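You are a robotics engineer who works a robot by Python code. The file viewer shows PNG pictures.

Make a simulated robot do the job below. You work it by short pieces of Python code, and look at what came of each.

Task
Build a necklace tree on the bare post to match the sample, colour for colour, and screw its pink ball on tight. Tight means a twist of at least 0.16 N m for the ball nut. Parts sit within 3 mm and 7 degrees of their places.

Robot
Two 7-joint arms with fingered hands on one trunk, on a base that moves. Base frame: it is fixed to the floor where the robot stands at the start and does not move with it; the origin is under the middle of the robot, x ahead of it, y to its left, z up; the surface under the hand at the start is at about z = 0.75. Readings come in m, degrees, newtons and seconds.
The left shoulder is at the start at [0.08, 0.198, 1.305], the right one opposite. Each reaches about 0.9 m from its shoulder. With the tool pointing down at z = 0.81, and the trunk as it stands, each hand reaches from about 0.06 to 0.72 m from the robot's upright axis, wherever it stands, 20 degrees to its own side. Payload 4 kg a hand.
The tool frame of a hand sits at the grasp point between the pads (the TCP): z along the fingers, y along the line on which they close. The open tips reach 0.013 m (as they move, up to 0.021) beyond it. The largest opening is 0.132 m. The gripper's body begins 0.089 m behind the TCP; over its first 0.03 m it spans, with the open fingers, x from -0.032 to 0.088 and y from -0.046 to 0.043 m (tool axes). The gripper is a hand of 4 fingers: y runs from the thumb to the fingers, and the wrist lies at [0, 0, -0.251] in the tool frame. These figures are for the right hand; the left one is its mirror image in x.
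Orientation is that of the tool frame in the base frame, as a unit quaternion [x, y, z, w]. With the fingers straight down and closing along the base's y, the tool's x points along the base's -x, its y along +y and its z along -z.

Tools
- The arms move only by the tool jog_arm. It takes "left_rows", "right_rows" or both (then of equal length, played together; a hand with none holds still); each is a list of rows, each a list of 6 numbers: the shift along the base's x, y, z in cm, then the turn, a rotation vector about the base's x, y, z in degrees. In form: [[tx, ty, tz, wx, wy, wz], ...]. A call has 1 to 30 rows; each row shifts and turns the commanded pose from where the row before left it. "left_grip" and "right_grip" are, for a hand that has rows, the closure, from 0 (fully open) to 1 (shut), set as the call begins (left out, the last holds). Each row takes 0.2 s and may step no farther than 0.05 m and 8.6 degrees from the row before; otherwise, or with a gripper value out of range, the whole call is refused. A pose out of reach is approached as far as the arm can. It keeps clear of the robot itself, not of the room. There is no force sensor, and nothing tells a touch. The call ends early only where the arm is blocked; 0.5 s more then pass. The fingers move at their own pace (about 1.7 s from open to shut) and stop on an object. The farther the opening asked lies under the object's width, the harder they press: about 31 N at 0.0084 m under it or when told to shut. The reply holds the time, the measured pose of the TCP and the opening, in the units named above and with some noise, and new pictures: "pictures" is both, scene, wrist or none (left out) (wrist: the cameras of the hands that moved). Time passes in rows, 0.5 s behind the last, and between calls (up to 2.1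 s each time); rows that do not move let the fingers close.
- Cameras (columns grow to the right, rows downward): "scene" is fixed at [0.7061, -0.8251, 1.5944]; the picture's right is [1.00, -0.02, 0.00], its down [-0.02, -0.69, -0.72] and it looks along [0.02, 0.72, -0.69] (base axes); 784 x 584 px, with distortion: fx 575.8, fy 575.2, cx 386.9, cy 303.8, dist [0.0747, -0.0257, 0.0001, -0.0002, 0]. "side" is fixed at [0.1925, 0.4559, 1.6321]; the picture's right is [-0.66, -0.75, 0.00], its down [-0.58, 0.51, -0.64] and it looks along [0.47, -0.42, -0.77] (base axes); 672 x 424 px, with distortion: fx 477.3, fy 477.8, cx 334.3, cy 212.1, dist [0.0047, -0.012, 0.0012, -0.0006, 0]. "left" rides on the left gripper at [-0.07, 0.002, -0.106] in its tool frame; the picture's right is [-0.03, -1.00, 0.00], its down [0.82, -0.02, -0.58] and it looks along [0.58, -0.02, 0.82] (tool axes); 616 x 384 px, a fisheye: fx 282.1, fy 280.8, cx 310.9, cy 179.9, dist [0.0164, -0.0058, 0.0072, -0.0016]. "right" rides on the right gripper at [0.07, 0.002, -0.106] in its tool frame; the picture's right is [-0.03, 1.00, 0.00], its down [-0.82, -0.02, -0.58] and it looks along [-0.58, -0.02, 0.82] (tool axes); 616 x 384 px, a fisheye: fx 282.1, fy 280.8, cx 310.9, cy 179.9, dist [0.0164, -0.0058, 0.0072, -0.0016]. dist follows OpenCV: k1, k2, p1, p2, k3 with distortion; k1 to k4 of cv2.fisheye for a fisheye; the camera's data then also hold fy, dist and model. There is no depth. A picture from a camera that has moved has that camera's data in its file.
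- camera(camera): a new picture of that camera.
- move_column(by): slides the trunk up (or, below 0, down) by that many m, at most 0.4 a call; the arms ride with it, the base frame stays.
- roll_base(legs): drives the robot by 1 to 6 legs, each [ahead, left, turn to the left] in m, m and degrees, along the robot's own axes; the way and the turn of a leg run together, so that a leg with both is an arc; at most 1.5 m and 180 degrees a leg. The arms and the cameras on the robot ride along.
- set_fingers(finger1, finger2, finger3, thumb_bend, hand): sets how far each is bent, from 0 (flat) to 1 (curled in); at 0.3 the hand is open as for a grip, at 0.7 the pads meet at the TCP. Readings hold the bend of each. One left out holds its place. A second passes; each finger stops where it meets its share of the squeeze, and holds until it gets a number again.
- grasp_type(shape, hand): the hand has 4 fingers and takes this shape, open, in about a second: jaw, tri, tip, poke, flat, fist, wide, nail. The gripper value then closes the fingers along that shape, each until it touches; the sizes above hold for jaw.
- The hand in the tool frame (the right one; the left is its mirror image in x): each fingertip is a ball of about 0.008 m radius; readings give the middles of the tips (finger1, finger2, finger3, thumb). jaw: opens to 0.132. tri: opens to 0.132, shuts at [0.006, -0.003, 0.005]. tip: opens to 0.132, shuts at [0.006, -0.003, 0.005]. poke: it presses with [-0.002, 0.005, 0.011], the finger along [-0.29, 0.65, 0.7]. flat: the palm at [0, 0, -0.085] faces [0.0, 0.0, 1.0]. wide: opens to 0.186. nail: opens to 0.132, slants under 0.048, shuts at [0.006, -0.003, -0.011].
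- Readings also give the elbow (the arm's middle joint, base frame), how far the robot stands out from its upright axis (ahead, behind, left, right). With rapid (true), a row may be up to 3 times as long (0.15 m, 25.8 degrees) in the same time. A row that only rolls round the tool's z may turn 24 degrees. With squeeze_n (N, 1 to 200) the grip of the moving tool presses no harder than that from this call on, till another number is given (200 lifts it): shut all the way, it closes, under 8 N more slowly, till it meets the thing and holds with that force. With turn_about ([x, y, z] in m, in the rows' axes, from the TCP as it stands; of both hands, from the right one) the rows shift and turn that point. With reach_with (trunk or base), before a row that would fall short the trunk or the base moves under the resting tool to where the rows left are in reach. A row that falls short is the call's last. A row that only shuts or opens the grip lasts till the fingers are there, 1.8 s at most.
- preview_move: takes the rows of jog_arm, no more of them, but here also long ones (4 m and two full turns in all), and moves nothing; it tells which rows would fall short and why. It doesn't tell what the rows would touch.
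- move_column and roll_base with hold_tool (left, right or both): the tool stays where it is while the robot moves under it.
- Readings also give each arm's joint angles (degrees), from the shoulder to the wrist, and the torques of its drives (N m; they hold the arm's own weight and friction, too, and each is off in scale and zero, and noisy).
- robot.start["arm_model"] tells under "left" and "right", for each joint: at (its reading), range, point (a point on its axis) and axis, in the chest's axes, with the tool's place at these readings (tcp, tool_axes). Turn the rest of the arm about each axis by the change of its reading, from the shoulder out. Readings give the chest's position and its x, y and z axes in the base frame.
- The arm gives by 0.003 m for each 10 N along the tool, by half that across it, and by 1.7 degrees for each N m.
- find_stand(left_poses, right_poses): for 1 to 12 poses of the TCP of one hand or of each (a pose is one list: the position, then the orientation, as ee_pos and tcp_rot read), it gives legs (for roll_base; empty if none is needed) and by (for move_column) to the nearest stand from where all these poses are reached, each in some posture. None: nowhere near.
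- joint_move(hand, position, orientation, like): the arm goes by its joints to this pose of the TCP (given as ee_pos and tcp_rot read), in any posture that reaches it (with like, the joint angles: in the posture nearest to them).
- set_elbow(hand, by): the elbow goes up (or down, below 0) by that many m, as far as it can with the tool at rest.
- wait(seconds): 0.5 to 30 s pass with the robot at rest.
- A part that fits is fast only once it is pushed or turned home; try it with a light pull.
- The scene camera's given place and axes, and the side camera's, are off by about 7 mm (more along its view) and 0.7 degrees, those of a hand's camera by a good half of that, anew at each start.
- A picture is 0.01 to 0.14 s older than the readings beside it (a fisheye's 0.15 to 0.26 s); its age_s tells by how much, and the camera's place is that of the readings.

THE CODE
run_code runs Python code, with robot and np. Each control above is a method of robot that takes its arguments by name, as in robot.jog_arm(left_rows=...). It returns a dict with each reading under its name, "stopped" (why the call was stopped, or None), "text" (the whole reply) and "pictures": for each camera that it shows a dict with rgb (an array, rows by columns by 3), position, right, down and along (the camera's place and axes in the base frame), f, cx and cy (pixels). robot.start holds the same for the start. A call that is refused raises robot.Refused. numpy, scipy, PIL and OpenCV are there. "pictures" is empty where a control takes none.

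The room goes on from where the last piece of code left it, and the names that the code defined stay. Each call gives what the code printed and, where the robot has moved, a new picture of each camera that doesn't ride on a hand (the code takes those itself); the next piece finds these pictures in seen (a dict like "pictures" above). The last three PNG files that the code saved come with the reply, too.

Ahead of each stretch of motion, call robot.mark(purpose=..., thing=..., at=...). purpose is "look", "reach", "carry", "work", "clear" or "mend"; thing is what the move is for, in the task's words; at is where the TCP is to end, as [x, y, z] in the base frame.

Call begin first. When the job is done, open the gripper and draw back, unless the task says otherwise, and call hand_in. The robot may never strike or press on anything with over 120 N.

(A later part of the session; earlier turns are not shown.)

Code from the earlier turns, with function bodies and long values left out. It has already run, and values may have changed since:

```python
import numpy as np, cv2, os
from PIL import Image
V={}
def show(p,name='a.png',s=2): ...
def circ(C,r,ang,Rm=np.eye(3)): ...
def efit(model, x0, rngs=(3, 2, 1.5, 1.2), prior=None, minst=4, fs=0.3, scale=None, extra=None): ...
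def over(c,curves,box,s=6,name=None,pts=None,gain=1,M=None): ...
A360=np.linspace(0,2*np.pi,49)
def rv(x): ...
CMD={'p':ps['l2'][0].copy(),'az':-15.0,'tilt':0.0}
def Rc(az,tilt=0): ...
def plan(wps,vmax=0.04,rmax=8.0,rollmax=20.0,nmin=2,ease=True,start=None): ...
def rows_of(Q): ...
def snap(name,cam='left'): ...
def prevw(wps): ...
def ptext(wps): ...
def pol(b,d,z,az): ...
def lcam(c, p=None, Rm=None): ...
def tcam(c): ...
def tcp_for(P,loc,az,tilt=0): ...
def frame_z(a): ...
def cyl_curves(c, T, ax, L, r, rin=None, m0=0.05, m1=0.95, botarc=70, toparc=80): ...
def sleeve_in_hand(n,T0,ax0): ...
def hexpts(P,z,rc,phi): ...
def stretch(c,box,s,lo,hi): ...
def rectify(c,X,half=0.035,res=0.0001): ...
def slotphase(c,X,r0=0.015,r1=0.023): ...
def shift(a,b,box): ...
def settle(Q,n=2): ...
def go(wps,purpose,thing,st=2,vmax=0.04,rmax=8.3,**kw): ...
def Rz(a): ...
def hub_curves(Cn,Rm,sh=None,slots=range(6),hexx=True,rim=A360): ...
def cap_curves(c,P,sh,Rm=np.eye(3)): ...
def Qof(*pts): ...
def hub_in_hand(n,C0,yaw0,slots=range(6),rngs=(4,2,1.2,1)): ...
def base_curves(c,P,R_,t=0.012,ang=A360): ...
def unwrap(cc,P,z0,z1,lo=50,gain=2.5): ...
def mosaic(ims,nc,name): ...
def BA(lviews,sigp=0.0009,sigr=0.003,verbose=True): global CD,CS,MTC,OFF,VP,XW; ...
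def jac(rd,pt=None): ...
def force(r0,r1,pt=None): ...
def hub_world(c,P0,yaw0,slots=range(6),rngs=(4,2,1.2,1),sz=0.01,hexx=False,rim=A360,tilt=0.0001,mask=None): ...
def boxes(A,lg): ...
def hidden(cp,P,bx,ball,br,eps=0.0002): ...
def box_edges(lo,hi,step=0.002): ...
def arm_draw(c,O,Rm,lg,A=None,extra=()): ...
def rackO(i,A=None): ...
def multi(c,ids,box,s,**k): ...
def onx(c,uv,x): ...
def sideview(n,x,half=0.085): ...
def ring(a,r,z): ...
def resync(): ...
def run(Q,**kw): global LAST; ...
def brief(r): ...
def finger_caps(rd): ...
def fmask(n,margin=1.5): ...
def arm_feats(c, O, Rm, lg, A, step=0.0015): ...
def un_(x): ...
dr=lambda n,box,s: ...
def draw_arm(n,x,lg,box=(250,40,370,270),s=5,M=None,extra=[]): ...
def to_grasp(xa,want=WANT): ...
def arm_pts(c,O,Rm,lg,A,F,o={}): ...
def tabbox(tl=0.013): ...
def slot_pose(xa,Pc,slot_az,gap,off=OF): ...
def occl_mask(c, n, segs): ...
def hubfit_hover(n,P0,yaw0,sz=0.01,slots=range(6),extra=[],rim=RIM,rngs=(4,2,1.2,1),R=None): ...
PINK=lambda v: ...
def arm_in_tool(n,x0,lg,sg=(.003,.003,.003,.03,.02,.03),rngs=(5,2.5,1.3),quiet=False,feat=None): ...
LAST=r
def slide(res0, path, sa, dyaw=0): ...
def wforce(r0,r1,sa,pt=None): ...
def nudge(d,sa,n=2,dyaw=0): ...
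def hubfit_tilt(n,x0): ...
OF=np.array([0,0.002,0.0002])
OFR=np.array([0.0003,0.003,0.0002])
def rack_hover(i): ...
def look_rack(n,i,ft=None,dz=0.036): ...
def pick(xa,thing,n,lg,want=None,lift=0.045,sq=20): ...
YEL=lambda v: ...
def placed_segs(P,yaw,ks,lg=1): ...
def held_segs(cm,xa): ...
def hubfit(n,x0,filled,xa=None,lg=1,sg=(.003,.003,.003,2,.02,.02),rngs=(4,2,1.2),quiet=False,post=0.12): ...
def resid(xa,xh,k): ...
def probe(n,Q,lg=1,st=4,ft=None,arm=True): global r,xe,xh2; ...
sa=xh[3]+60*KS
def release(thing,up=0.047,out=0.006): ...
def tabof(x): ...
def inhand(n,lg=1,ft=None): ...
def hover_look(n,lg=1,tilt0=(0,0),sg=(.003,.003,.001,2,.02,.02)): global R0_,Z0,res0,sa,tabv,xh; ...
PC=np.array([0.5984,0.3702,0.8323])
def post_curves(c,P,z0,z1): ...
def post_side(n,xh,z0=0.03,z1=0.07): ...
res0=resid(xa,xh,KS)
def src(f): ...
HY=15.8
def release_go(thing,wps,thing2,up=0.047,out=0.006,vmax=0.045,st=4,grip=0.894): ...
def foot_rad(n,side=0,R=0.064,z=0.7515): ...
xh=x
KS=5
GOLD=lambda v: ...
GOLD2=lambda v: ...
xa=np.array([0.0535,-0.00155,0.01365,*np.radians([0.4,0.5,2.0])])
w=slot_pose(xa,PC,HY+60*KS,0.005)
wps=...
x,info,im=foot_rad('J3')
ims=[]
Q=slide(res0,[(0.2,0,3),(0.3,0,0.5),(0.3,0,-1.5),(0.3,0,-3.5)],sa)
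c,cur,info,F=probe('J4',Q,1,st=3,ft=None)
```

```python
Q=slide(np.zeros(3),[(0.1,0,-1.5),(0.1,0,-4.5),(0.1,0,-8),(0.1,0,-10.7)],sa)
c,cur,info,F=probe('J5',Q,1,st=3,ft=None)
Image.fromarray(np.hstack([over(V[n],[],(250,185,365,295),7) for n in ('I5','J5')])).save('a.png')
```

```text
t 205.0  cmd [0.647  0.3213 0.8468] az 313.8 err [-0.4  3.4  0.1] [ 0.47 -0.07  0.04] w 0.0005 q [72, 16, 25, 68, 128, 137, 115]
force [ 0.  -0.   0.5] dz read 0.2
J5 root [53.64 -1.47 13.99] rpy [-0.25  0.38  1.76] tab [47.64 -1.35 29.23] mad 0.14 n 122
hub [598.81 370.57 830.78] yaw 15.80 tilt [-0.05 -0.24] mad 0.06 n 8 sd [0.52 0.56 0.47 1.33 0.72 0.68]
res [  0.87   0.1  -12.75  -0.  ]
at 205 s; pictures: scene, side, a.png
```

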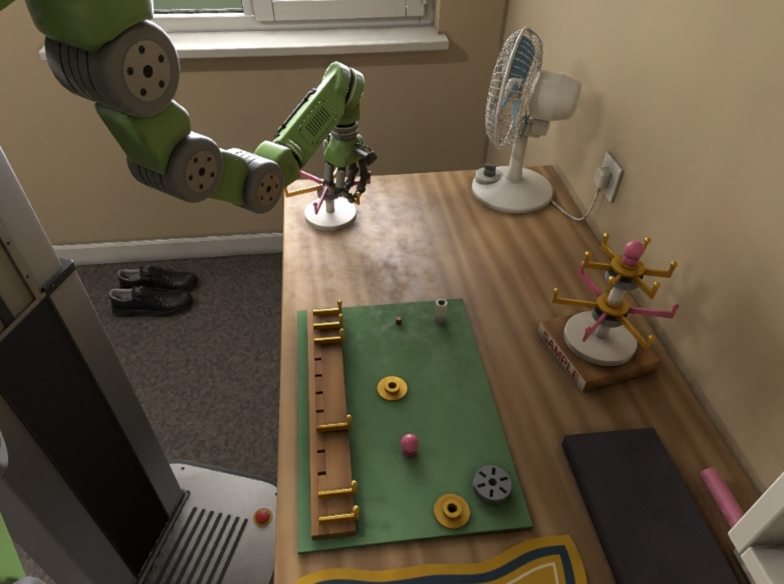

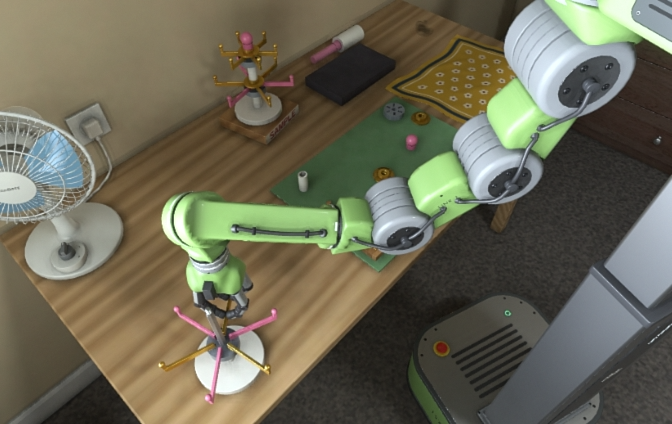

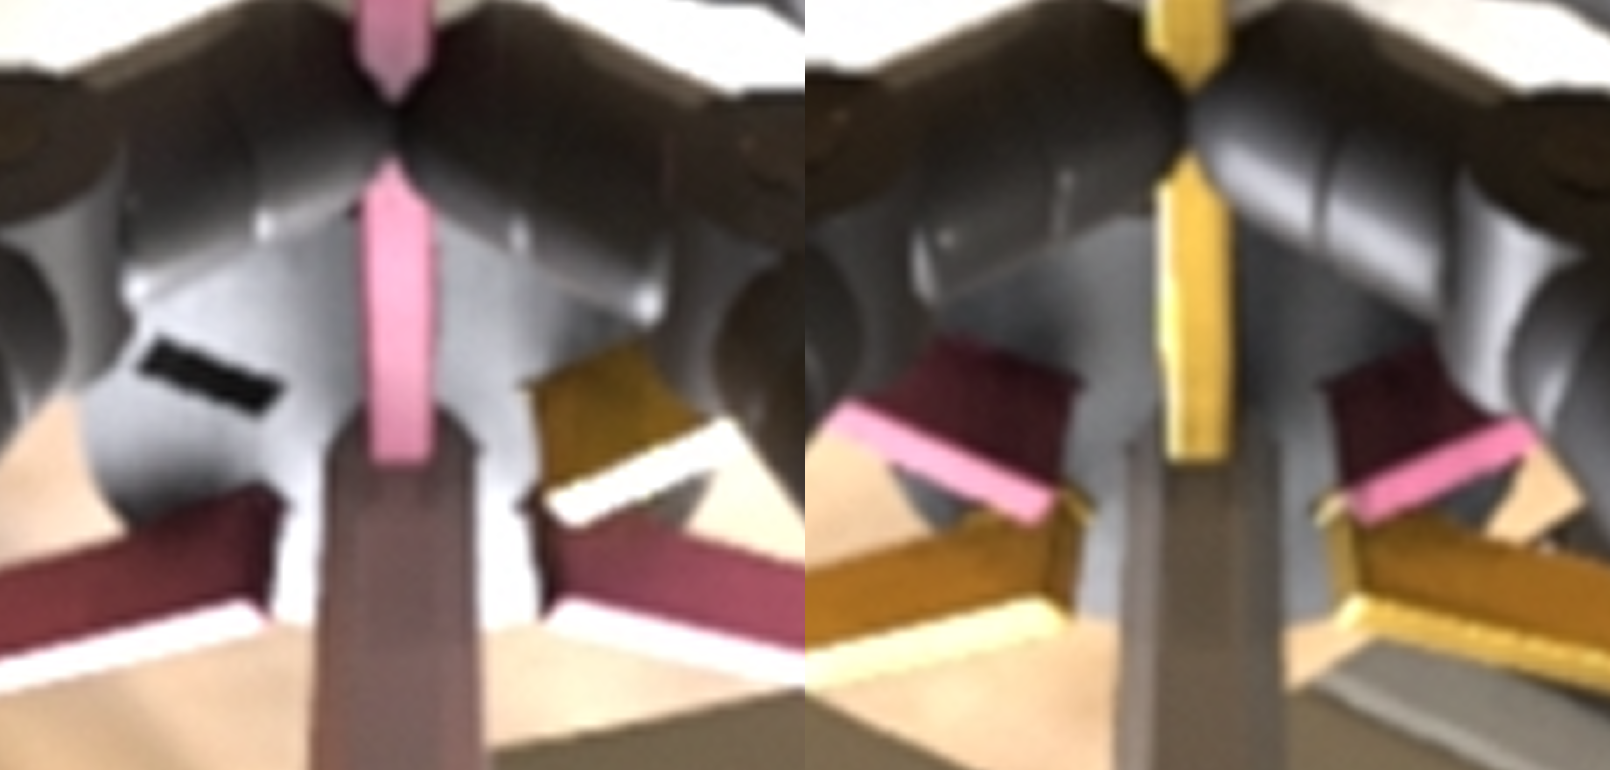

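```python
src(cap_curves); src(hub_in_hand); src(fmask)
def release_go(thing,wps,thing2,up=0.047,out=0.006,vmax=0.045,st=4,grip=0.894,grip2=None,rmax=8.5):
    g=CMD['p'].copy(); e=g+[0,0,up]+Rz(CMD['az'])@[out,0,0]
    Q1=np.vstack([Qof(g+[0,0,.0003],g+[0,0,.0004]),plan([tuple(e)],vmax=0.016,start=dict(CMD,p=g+[0,0,.0004]))[1:]])
    Q2=settle(plan(wps,vmax=vmax,rmax=rmax,rollmax=rmax,start=dict(CMD,p=e)),st)
    Qp=np.vstack([Q1[:1],Q1[-1:],Q2[1:-1:2],Q2[-1:]]); t=robot.preview_move(left_rows=rows_of(Qp))['text']
    if 'every row is in reach' not in t: print(t); raise RuntimeError('not in reach')
    robot.mark(purpose='clear',thing=thing,at=e.round(4).tolist()); run(Q1,left_grip=grip); snap('rel')
    robot.mark(purpose='reach',thing=thing2,at=Q2[-1,:3].round(4).tolist()); print(len(Q2)-1,'rows',end=' ')
    return run(Q2,**({} if grip2 is None else {'left_grip':grip2}))
CAP1=np.array([0.733,-0.1835,0.7605])
hv=CAP1-OFR+[0,0,0.0136+0.03]
r=release_go('gold long arm',[(0.71,0.2,0.897,290),(0.745,0.0,0.875,235),(0.737,-0.15,0.835,200),(*hv,196)],'gold cap',grip2=0.81)
FILLED=[0,1,2,3,4,5]
show(V['rel'],'b.png',1.5); p=snap('K1'); over(p,[],(200,60,420,300),5,name='a.png'); print(r['left_fingertips'])
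```

```text
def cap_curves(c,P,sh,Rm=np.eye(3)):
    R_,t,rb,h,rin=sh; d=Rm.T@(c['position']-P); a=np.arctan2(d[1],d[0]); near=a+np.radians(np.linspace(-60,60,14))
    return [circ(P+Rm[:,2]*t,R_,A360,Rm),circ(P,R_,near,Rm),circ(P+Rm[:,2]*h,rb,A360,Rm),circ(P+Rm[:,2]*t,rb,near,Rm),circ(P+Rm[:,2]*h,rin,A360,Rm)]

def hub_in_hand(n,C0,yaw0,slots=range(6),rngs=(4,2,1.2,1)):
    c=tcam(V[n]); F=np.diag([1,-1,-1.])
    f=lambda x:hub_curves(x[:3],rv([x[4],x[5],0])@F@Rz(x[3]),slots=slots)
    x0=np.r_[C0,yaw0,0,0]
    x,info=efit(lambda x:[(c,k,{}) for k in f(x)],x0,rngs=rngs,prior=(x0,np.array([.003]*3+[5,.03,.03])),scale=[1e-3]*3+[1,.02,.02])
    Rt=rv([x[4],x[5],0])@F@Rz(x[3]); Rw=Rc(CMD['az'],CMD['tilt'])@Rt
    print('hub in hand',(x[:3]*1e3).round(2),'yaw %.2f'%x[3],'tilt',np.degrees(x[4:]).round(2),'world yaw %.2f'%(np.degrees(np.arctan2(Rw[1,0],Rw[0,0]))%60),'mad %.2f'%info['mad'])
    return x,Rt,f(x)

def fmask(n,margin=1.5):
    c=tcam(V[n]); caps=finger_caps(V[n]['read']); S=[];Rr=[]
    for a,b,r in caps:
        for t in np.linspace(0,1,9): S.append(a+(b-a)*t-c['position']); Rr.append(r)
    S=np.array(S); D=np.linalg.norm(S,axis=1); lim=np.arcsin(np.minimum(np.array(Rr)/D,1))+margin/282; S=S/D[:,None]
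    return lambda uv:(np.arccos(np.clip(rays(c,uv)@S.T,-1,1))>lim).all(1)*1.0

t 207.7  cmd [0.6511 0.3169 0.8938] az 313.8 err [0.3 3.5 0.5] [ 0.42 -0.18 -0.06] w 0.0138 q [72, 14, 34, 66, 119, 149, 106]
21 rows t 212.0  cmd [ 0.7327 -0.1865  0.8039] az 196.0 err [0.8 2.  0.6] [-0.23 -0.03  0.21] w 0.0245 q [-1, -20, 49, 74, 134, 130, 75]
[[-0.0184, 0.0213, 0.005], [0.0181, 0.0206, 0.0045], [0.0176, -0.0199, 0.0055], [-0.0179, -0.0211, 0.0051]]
at 212 s; pictures: scene, side, b.png, a.png
```

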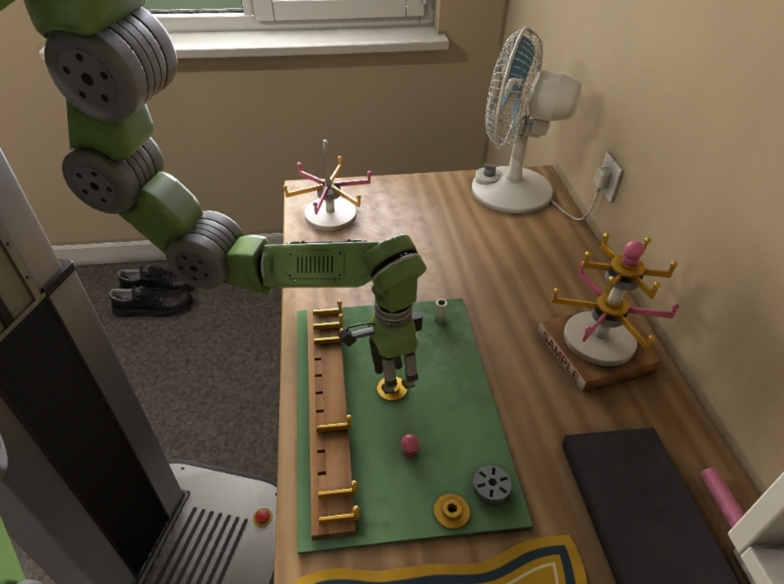

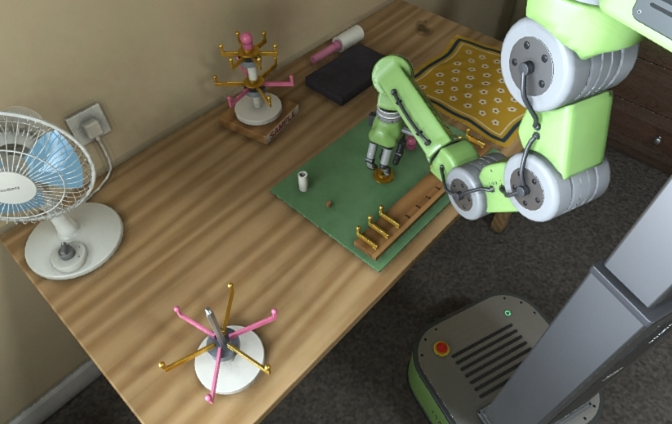

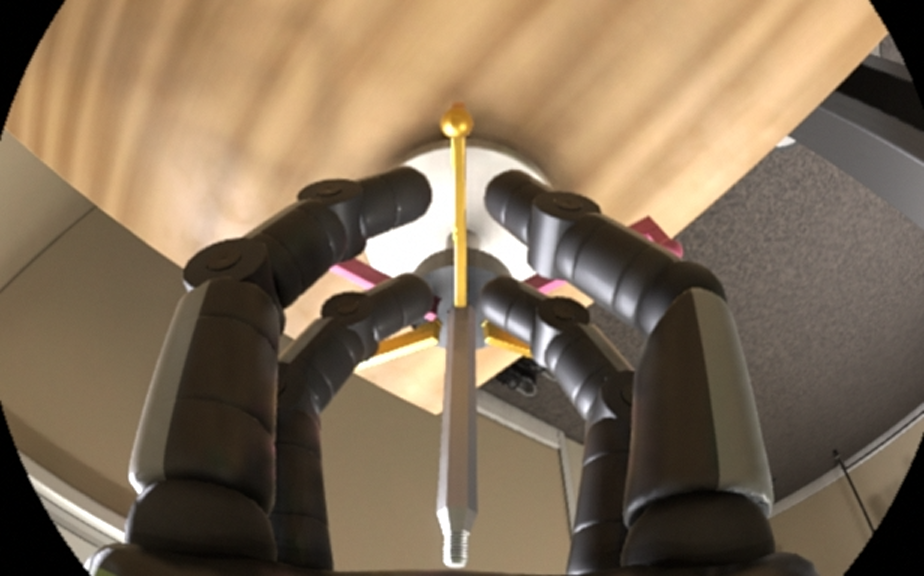

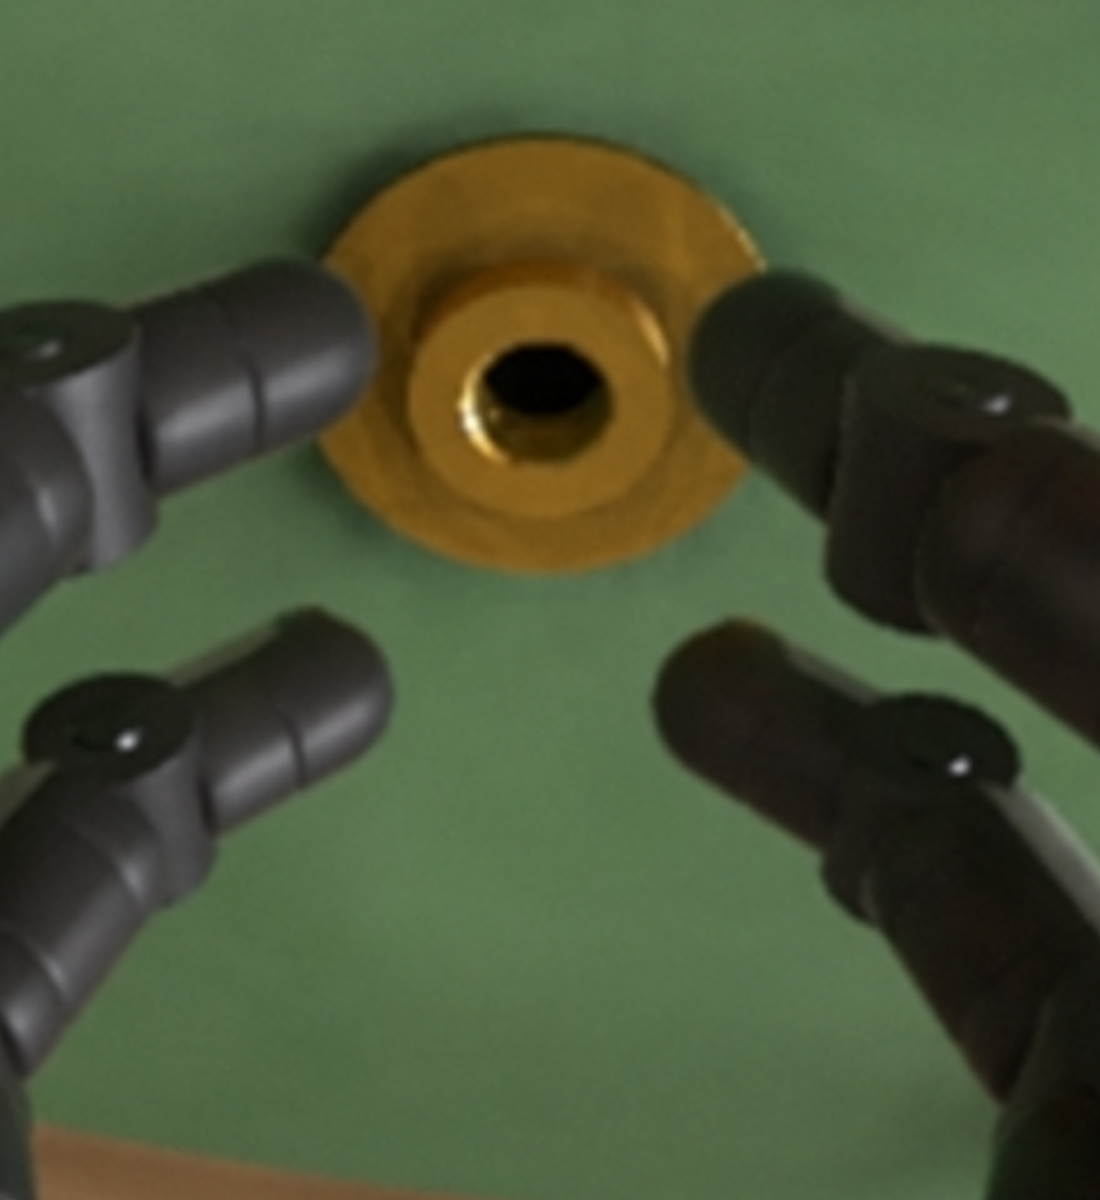

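```python
def capc(c,P,sh,Rm=np.eye(3),bore=True):
    R_,t,rb,h,rin=sh; d=Rm.T@(c['position']-P); a=np.arctan2(d[1],d[0]); near=a+np.radians(np.linspace(-55,55,14)); far=a+np.pi+np.radians(np.linspace(-85,85,24))
    out=[circ(P+Rm[:,2]*t,R_,far,Rm),circ(P+Rm[:,2]*t,R_,near,Rm),circ(P+Rm[:,2]*h,rb,A360,Rm),circ(P+Rm[:,2]*t,rb,near,Rm),circ(P+Rm[:,2]*h,rin,A360,Rm)]
    if bore: out.append(circ(P,rin,a+np.pi+np.radians(np.linspace(-45,45,10)),Rm))
    return out
n='K1'; cm=V[n]['cmd']; c=lcam(V[n],cm['p']+OFR,Rc(cm['az'])); mk=fmask(n)
x0=np.r_[0.733,-0.1835,0.7575,0.0277,0.003,0.0144,0.0135,0.0075]
x,info=efit(lambda x:[(c,k,{'mask':mk}) for k in capc(c,x[:3],x[3:])],x0,rngs=(4,2,1.2,1),prior=(x0,np.array([.004,.004,.0005,.001,.002,.001,.002,.001])),scale=[1e-3]*8,minst=1.5)
print((x*1e3).round(2),info['mad'],info['n'])
cur=capc(c,x[:3],x[3:])+[circ(x[:3],x[3],A360)]
over(c,cur,(245,75,375,185),10,name='a.png',M=info['M'],gain=1.5)
```

```text
[ 734.46 -181.86  757.51   28.      2.49   14.14   11.51    7.37] 0.20815589086363762 147
at 212 s; pictures: a.png
```

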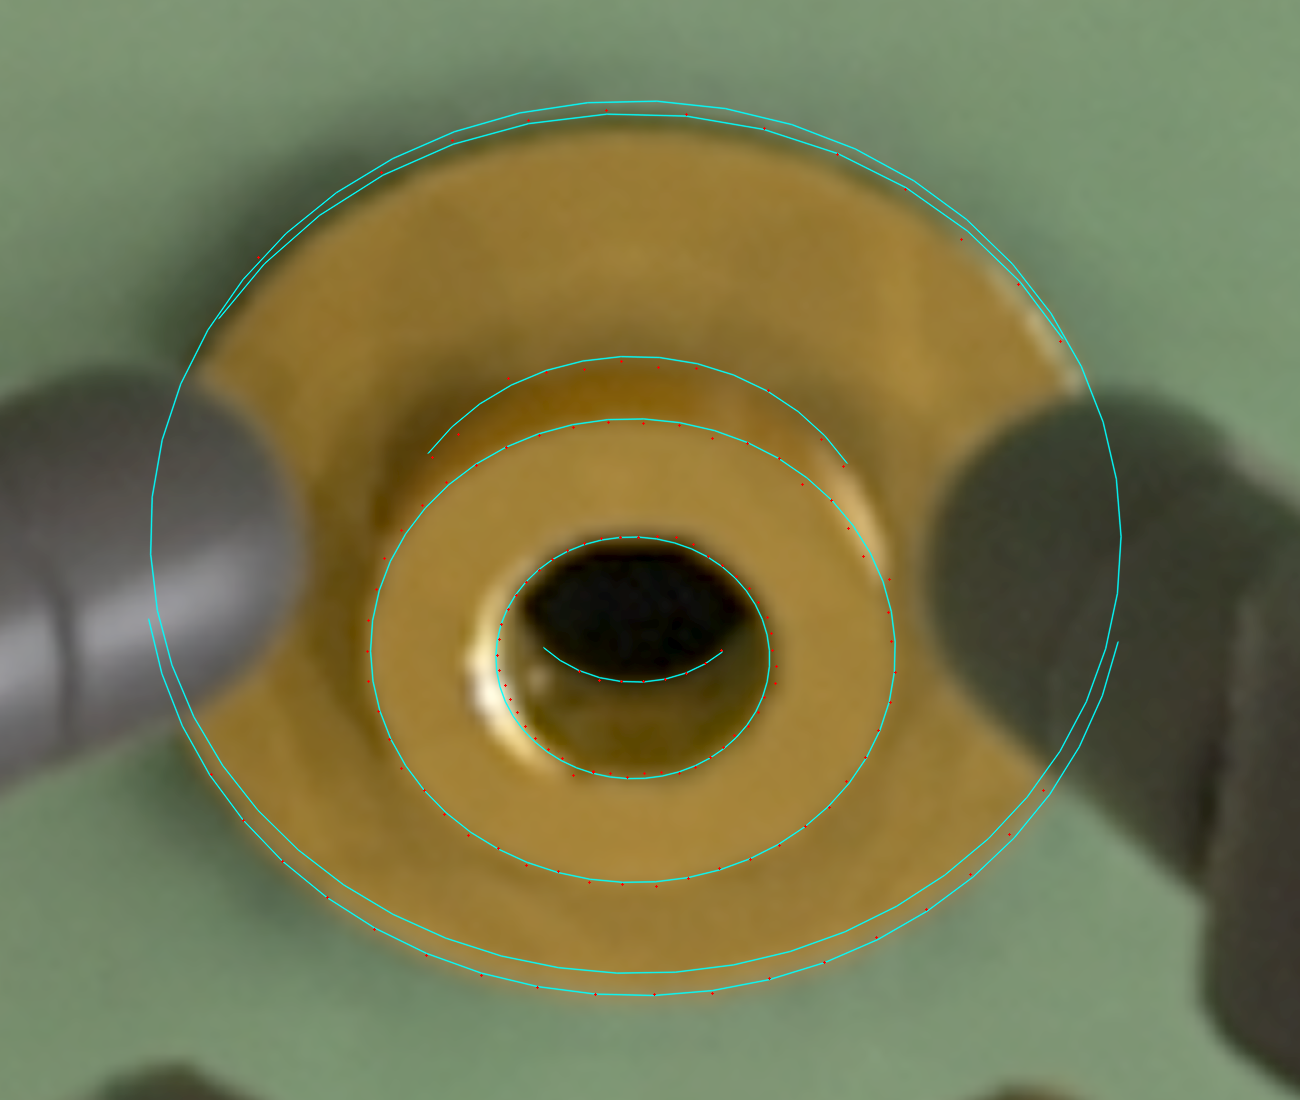

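```python
def capm(c,x,mk):
    P=x[:3]; R_,t,rb,h,rin=x[3:]; d=c['position']-P; a=np.arctan2(d[1],d[0]); A=lambda lo,hi,n:a+np.radians(np.linspace(lo,hi,n)); up=np.array([0,0,1.])
    return [(c,circ(P+up*t,R_,A(95,265,30)),{'mask':mk}),(c,circ(P+up*t,R_,A(-45,60,24)),{'mask':mk,'feat':lambda v:v[...,0]*1.7,'k':0.7}),
            (c,circ(P,R_,A(-20,50,14)),{'mask':mk,'feat':lambda v:v[...,2]*1.7,'k':0.7}),
            (c,circ(P+up*h,rb,A360),{'k':0.6}),(c,circ(P+up*t,rb,A(-50,50,14)),{'k':0.7}),(c,circ(P+up*h,rin,A360),{}),(c,circ(P,rin,A(135,225,12)),{})]
x0=np.r_[0.7348,-0.1818,0.7575,0.0277,0.004,0.0141,0.012,0.0074]
x,info=efit(lambda x:capm(c,x,mk),x0,rngs=(1.5,1.2,1),prior=(x0,np.array([.004,.004,.0003,.001,.002,.001,.002,.001])),scale=[1e-3]*8,minst=0.3)
print((x*1e3).round(2),info['mad'],info['n']); cov=np.linalg.inv(info['J'].T@info['J'])*0.2**2; print(np.sqrt(np.diag(cov))*1e3)
over(c,[k for _,k,_ in capm(c,x,mk)],(255,80,365,180),13,name='a.png',M=info['M'],gain=1.5)
# brightness profile down the middle
col=c['rgb'][82:180,306:311].astype(float).mean(1)
for i,v in enumerate(col): print(82+i,v.round().astype(int),end='; ')
```

```text
[ 734.45 -181.89  757.49   27.33    3.71   14.16   11.57    7.39] 0.1793052390189131 171
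[0.1    0.0346 0.1994 0.0477 0.1045 0.0305 0.0956 0.0237]
82 [76 99 69]; 83 [75 98 68]; 84 [75 96 67]; 85 [73 90 60]; 86 [58 67 33]; 87 [63 58 17]; 88 [95 76 26]; 89 [114  86  28]; 90 [119  87  26]; 91 [119  86  25]; 92 [120  86  25]; 93 [119  86  24]; 94 [119  86  25]; 95 [119  86  24]; 96 [118  85  23]; 97 [120  87  24]; 98 [121  86  24]; 99 [123  89  25]; 100 [125  91  28]; 101 [123  89  27]; 102 [120  87  26]; 103 [115  83  24]; 104 [112  81  24]; 105 [109  78  23]; 106 [104  76  23]; 107 [98 71 21]; 108 [92 68 19]; 109 [88 64 18]; 110 [87 62 17]; 111 [85 57 11]; 112 [86 54  4]; 113 [91 55  4]; 114 [94 57  2]; 115 [97 60  3]; 116 [105  68   9]; 117 [117  81  19]; 118 [127  91  27]; 119 [130  94  28]; 120 [130  93  27]; 121 [133  95  28]; 122 [135  96  29]; 123 [134  96  29]; 124 [134  96  28]; 125 [133  95  28]; 126 [132  96  33]; 127 [117  86  33]; 128 [78 55 19]; 129 [32 20  0]; 130 [5 1 0]; 131 [2 2 0]; 132 [2 2 1]; 133 [3 2 1]; 134 [3 3 2]; 135 [3 2 2]; 136 [3 2 2]; 137 [2 2 0]; 138 [3 3 1]; 139 [2 2 0]; 140 [2 2 0]; 141 [3 2 0]; 142 [10  6  0]; 143 [28 20  1]; 144 [41 28  2]; 145 [52 35  3]; 146 [61 41  5]; 147 [59 39  2]; 148 [57 38  1]; 149 [58 39  1]; 150 [60 40  0]; 151 [69 46  3]; 152 [93 66 16]; 153 [118  87  29]; 154 [132  97  33]; 155 [137  98  31]; 156 [137  97  29]; 157 [137  96  28]; 158 [136  96  28]; 159 [137  96  28]; 160 [139  98  29]; 161 [140 100  31]; 162 [138  99  32]; 163 [128  91  27]; 164 [119  85  23]; 165 [117  83  24]; 166 [118  84  25]; 167 [117  84  24]; 168 [118  84  24]; 169 [121  86  25]; 170 [125  89  27]; 171 [127  91  27]; 172 [126  92  28]; 173 [123  97  38]; 174 [114 104  53]; 175 [ 99 108  67]; 176 [ 89 110  74]; 177 [ 87 112  78]; 178 [ 85 111  77]; 179 [ 84 111  76];
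at 212 s; pictures: a.png
```

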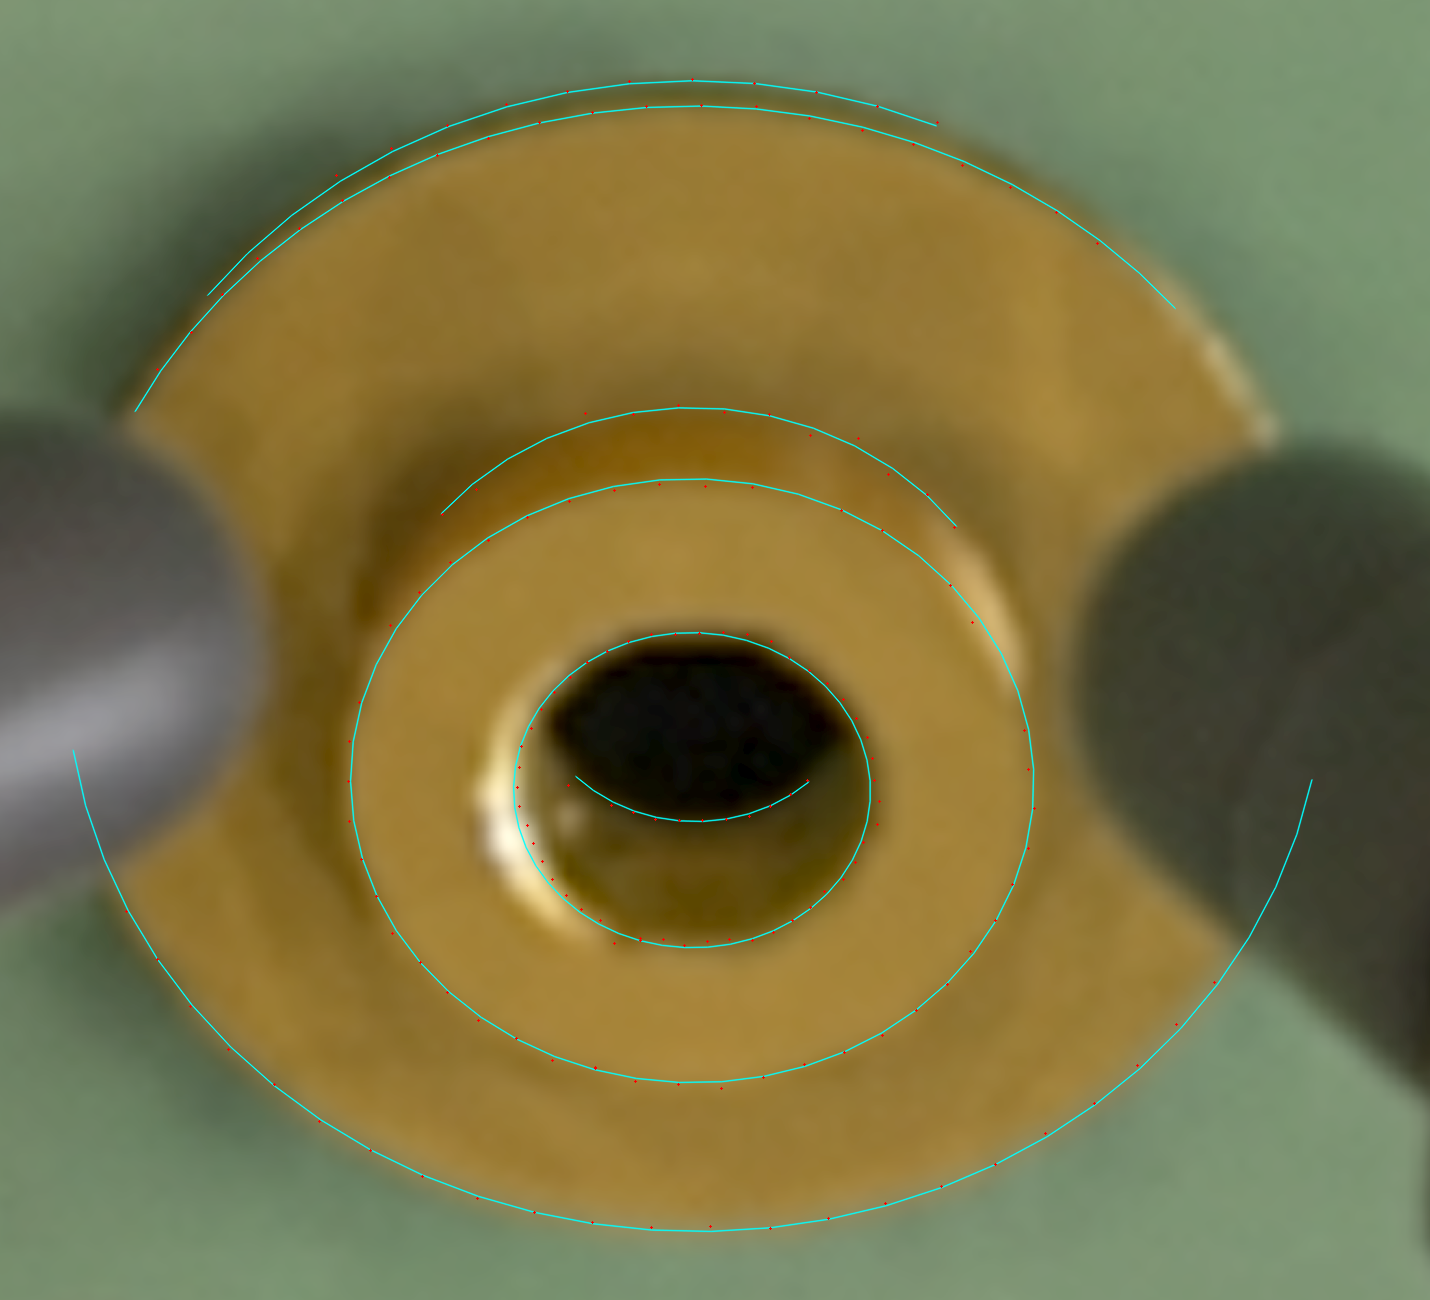

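```python
CAPS=x[3:].copy(); CAP1=x[:3].copy(); R0_=LAST; Z0=CMD['p'][2]
g=np.r_[CAP1[:2],0.7740]-OFR
r=go([(g[0],g[1],g[2]+0.012,196),(*g,196)],'reach','gold cap',vmax=0.01,st=3,left_grip=0.855)
print(force(R0_,r).round(1),r['left_fingertips']); p=snap('K2')
n='K2'; cm=V[n]['cmd']; c=lcam(V[n],cm['p']+OFR,Rc(cm['az'])); mk=fmask(n)
x0=np.r_[CAP1,CAPS]
x,info=efit(lambda x:capm(c,x,mk),x0,rngs=(3,1.5,1),prior=(x0,np.array([.003,.003,.003,.0001,.0001,.0001,.0001,.0001])),scale=[1e-3]*8,minst=0.5)
print((x*1e3).round(2),info['mad'],info['n'])
over(c,[k for _,k,_ in capm(c,x,mk)],(235,95,385,235),8,name='a.png',M=info['M'],gain=1.5);
```

```text
9 rows t 214.1  cmd [ 0.7342 -0.1849  0.7738] az 196.0 err [0.1 1.6 2.9] [-0.32 -0.16  0.21] w 0.0198 q [0, -18, 44, 73, 138, 123, 79]
[-0.6  0.1  4.2] [[-0.0178, 0.0162, 0.0047], [0.0183, 0.0169, 0.0045], [0.0186, -0.0168, 0.0046], [-0.019, -0.0166, 0.0051]]
[ 734.67 -181.98  754.95   27.32    3.62   14.16   11.53    7.48] 0.18917129819547857 148
at 214 s; pictures: scene, side, a.png
```

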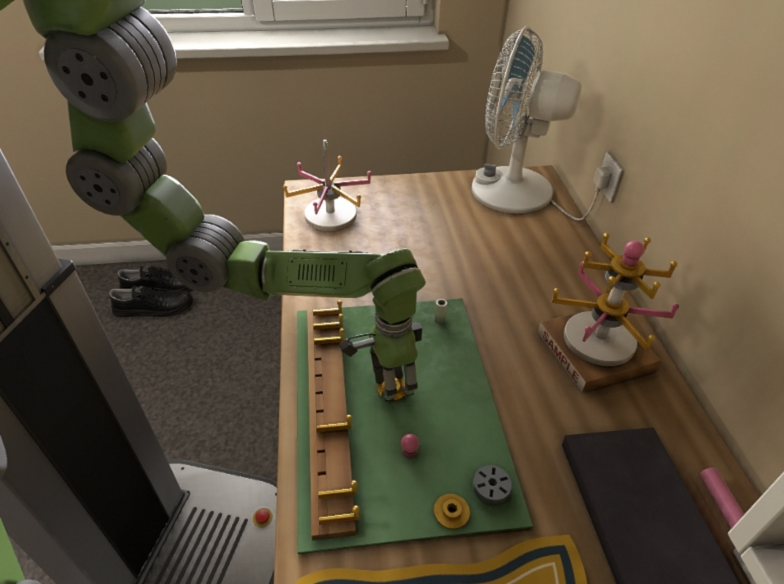

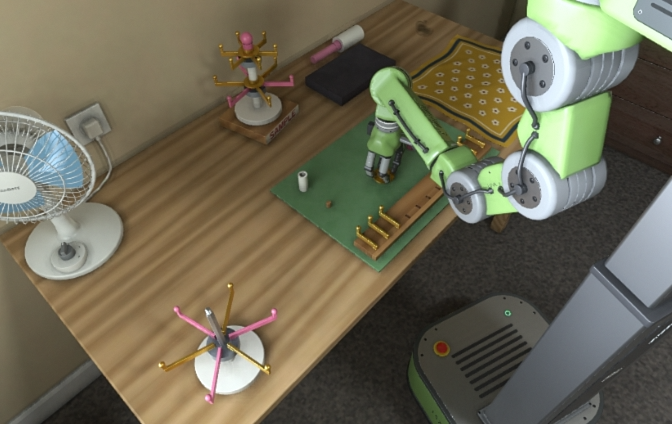

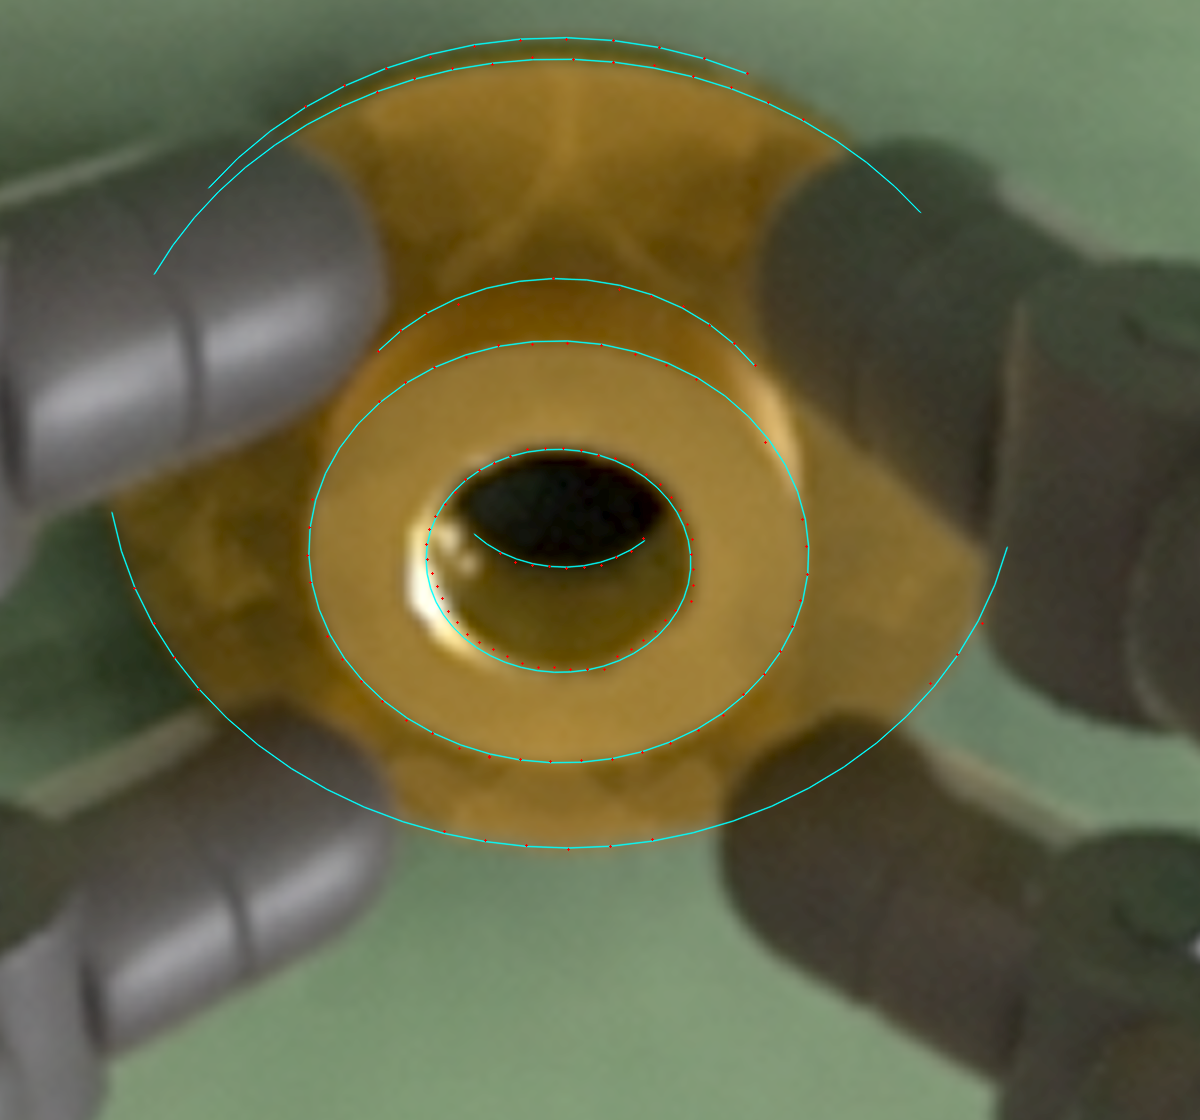

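```python
g=CMD['p'].copy(); r=run(Qof(g,g),left_grip=1.0,squeeze_n=12); print(force(R0_,r).round(1),r['left_fingertips'])
r=go([(g[0],g[1],g[2]+0.035)],'carry','gold cap',vmax=0.009,st=3); print(r['left_fingertips'])
def cap_in_hand(n,P0=(0,0,0.019),sh=None,rngs=(3,1.5,1)):
    c=tcam(V[n]); mk=fmask(n); F=np.diag([1,-1,-1.]); R_,t,rb,h,rin=CAPS if sh is None else sh
    def m(x):
        P=x[:3]; Rm=rv([x[3],x[4],0])@F; up=Rm[:,2]; d=Rm.T@(c['position']-P); a=np.arctan2(d[1],d[0]); A=lambda lo,hi,n:a+np.radians(np.linspace(lo,hi,n))
        return [(c,circ(P+up*t,R_,A(80,280,40),Rm),{'mask':mk}),(c,circ(P+up*t,R_,A(-45,45,16),Rm),{'mask':mk,'k':0.7,'w':0.5}),
            (c,circ(P+up*h,rb,A360,Rm),{'k':0.6,'mask':mk}),(c,circ(P+up*h,rin,A360,Rm),{}),(c,circ(P,rin,A(135,225,12),Rm),{})]
    x0=np.r_[P0,0,0]
    x,info=efit(m,x0,rngs=rngs,prior=(x0,np.array([.003,.003,.003,.04,.04])),scale=[1e-3]*3+[.02]*2,minst=1)
    print(n,'cap in hand',(x[:3]*1e3).round(2),'tilt',np.degrees(x[3:]).round(2),'mad %.2f'%info['mad'],info['n'])
    return x,over(c,[k for _,k,_ in m(x)],(235,95,385,235),8,M=info['M'],gain=1.5)
xk2,_=cap_in_hand('K2'); snap('K3'); xk,im=cap_in_hand('K3'); Image.fromarray(im).save('a.png')
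```

```text
t 215.0  cmd [ 0.7342 -0.1849  0.7738] az 196.0 err [0.1 1.2 3. ] [-0.36  0.07  0.33] w 0.0038 q [0, -18, 44, 73, 138, 123, 79]
[ 0.2 -1.4  3.4] [[-0.0179, 0.0099, 0.0053], [0.0186, 0.0096, 0.0047], [0.0177, -0.0099, 0.0047], [-0.0189, -0.0113, 0.005]]
9 rows t 217.1  cmd [ 0.7342 -0.1849  0.8088] az 196.0 err [-0.3  0.7 -1.1] [-0.23 -0.03  0.21] w 0.0 q [0, -20, 50, 75, 133, 131, 74]
[[-0.0171, 0.0063, 0.0063], [0.0183, 0.0048, 0.0045], [0.0182, -0.0064, 0.005], [-0.0188, -0.0048, 0.0062]]
K2 cap in hand [ 0.59  0.21 19.73] tilt [-0.47  0.71] mad 0.24 120
K3 cap in hand [-0.07  0.43 19.32] tilt [-2.48  2.4 ] mad 0.15 26
at 218 s; pictures: scene, side, a.png
```

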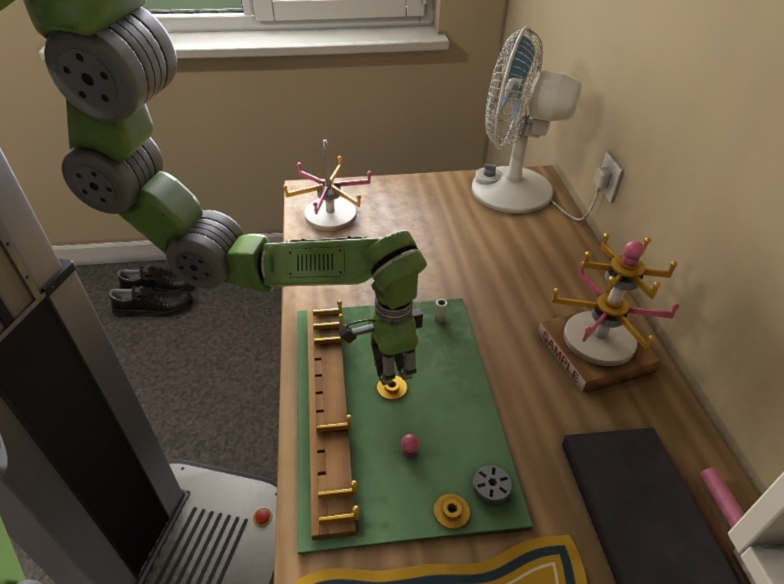

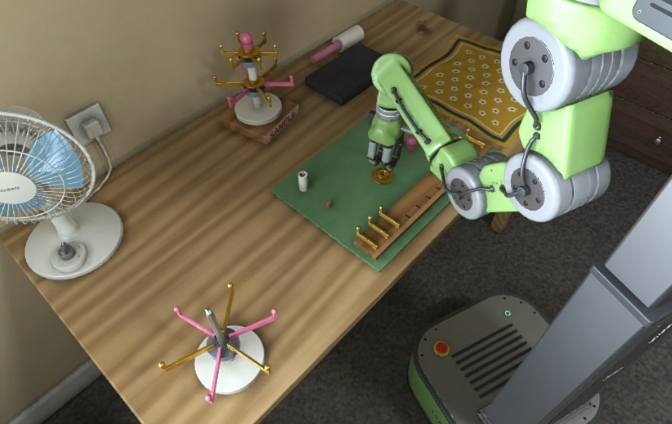

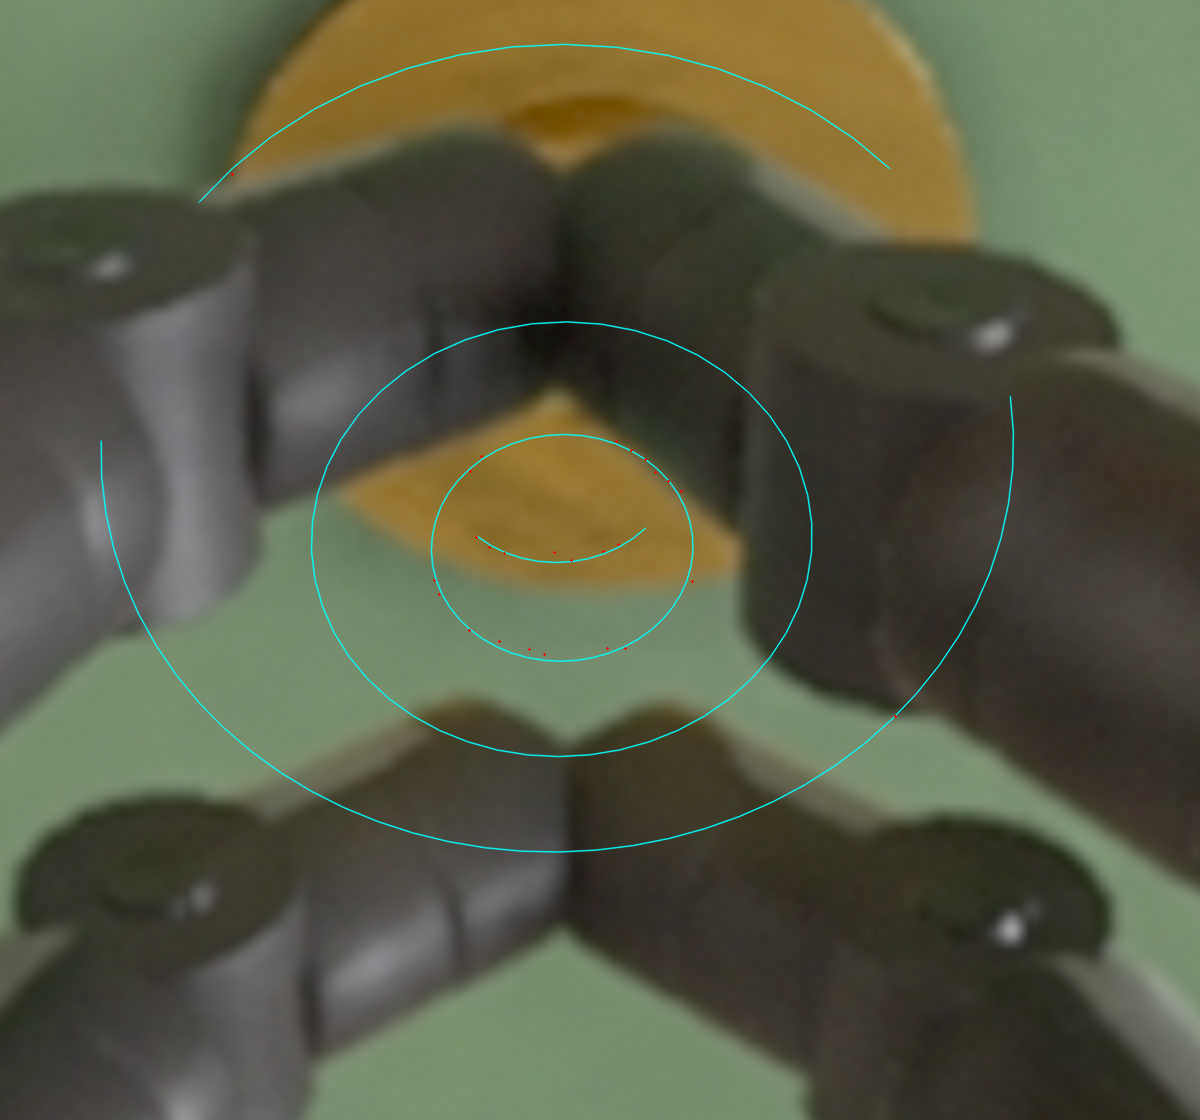

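```python
hv=tcp_for(np.r_[CAP1[:2],0.80],[-0.018,0,0],196)-OFR
robot.mark(purpose='mend',thing='gold cap',at=hv.round(4).tolist())
r=robot.grasp_type(shape='nail',hand='left'); LAST=r; print(r['text'])
```

```text
time_s: 218.9
left_ee_pos: [0.7339, -0.1842, 0.8077]
left_tcp_rot: [0.99, 0.141, 0.0, 0.002]
left_gripper_width: 0.1249
left_shape: nail
left_bend: [0.33, 0.33, 0.32, 0.32]
left_fingertips: [[-0.0184, 0.0674, 0.0079], [0.018, 0.0681, 0.0082], [0.0182, -0.0711, 0.007], [-0.0196, -0.0694, 0.0065]]
left_joint angles: [-0.5, -20.1, 49.7, 74.6, 132.7, 131.0, 74.1]
left_joint torques: [-0.8, 8.79, 9.66, 7.12, 0.11, 0.08, 0.05]
left_elbow: [0.4377, -0.0982, 1.0209]
right_ee_pos: [0.6314, -0.9746, 0.9627]
right_tcp_rot: [0.131, 0.991, 0.001, -0.002]
right_gripper_width: 0.1317
right_shape: jaw
right_bend: [0.3, 0.3, 0.3, 0.3]
right_fingertips: [[0.0178, 0.0739, 0.0053], [-0.018, 0.0742, 0.0048], [-0.0186, -0.0743, 0.0056], [0.0185, -0.0739, 0.0048]]
right_joint angles: [40.7, 66.7, -12.2, 50.6, 131.1, 132.9, 0.4]
right_joint torques: [-0.72, 20.48, 12.84, 6.41, -0.01, 0.06, 0.04]
right_elbow: [0.4556, -0.7219, 1.1728]
trunk travel left (down, up): [-0.714, 0.126]
robot x, y, heading: [0.2557, -0.2495, -15.0]
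stands out: [0.603, 0.275, 0.275, 0.683]
chest position: [0.2574, -0.2565, 1.306]
chest axes: [[0.9662, -0.2579, -0.0024], [0.2579, 0.9662, 0.0013], [0.002, -0.0019, 1.0]]
at 219 s; pictures: scene, side
```

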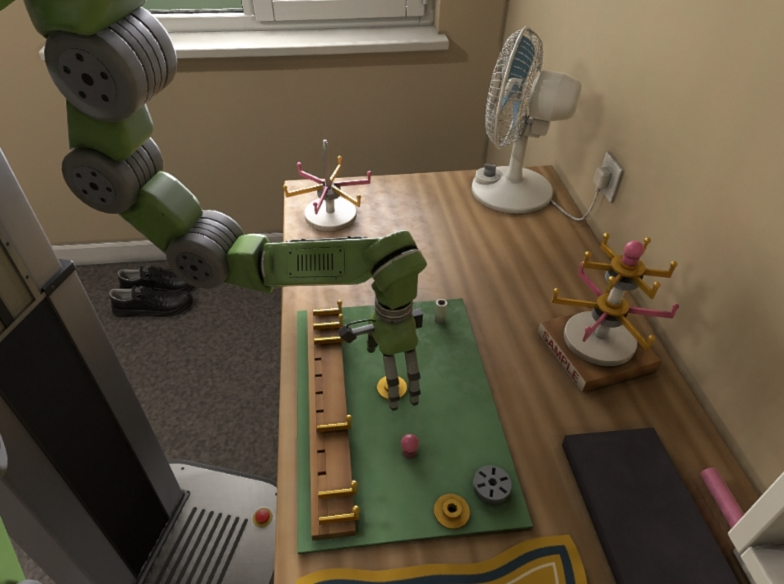

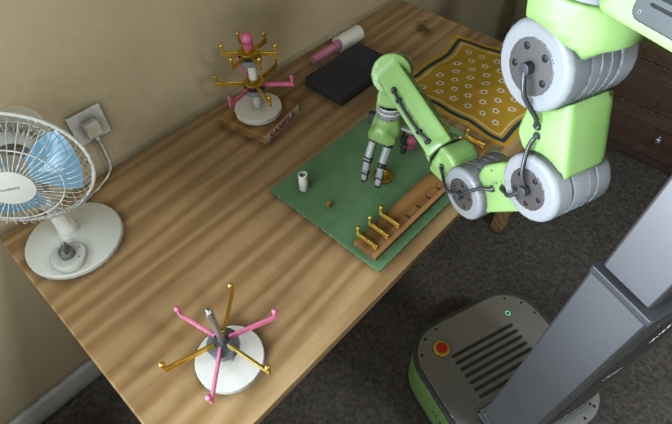

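```python
hv=tcp_for(np.r_[CAP1[:2],0.797],[-0.018,0,0],196)-OFR
r=go([(*hv,196)],'mend','gold cap',vmax=0.006,st=3,left_grip=0.71); print(r['left_fingertips'],r['left_bend'])
p=snap('K4'); over(p,[],(150,20,470,280),4,name='a.png',gain=1.5);
```

```text
9 rows t 221.3  cmd [ 0.7515 -0.1799  0.7968] az 196.0 err [-0.8  1.7  0.9] [-0.23 -0.03  0.21] w 0.0391 q [1, -16, 47, 72, 135, 128, 75]
[[-0.0181, 0.0263, -0.011], [0.0184, 0.0271, -0.0101], [0.018, -0.0281, -0.011], [-0.0196, -0.0288, -0.0114]] [0.63, 0.63, 0.63, 0.45]
at 221 s; pictures: scene, side, a.png
```

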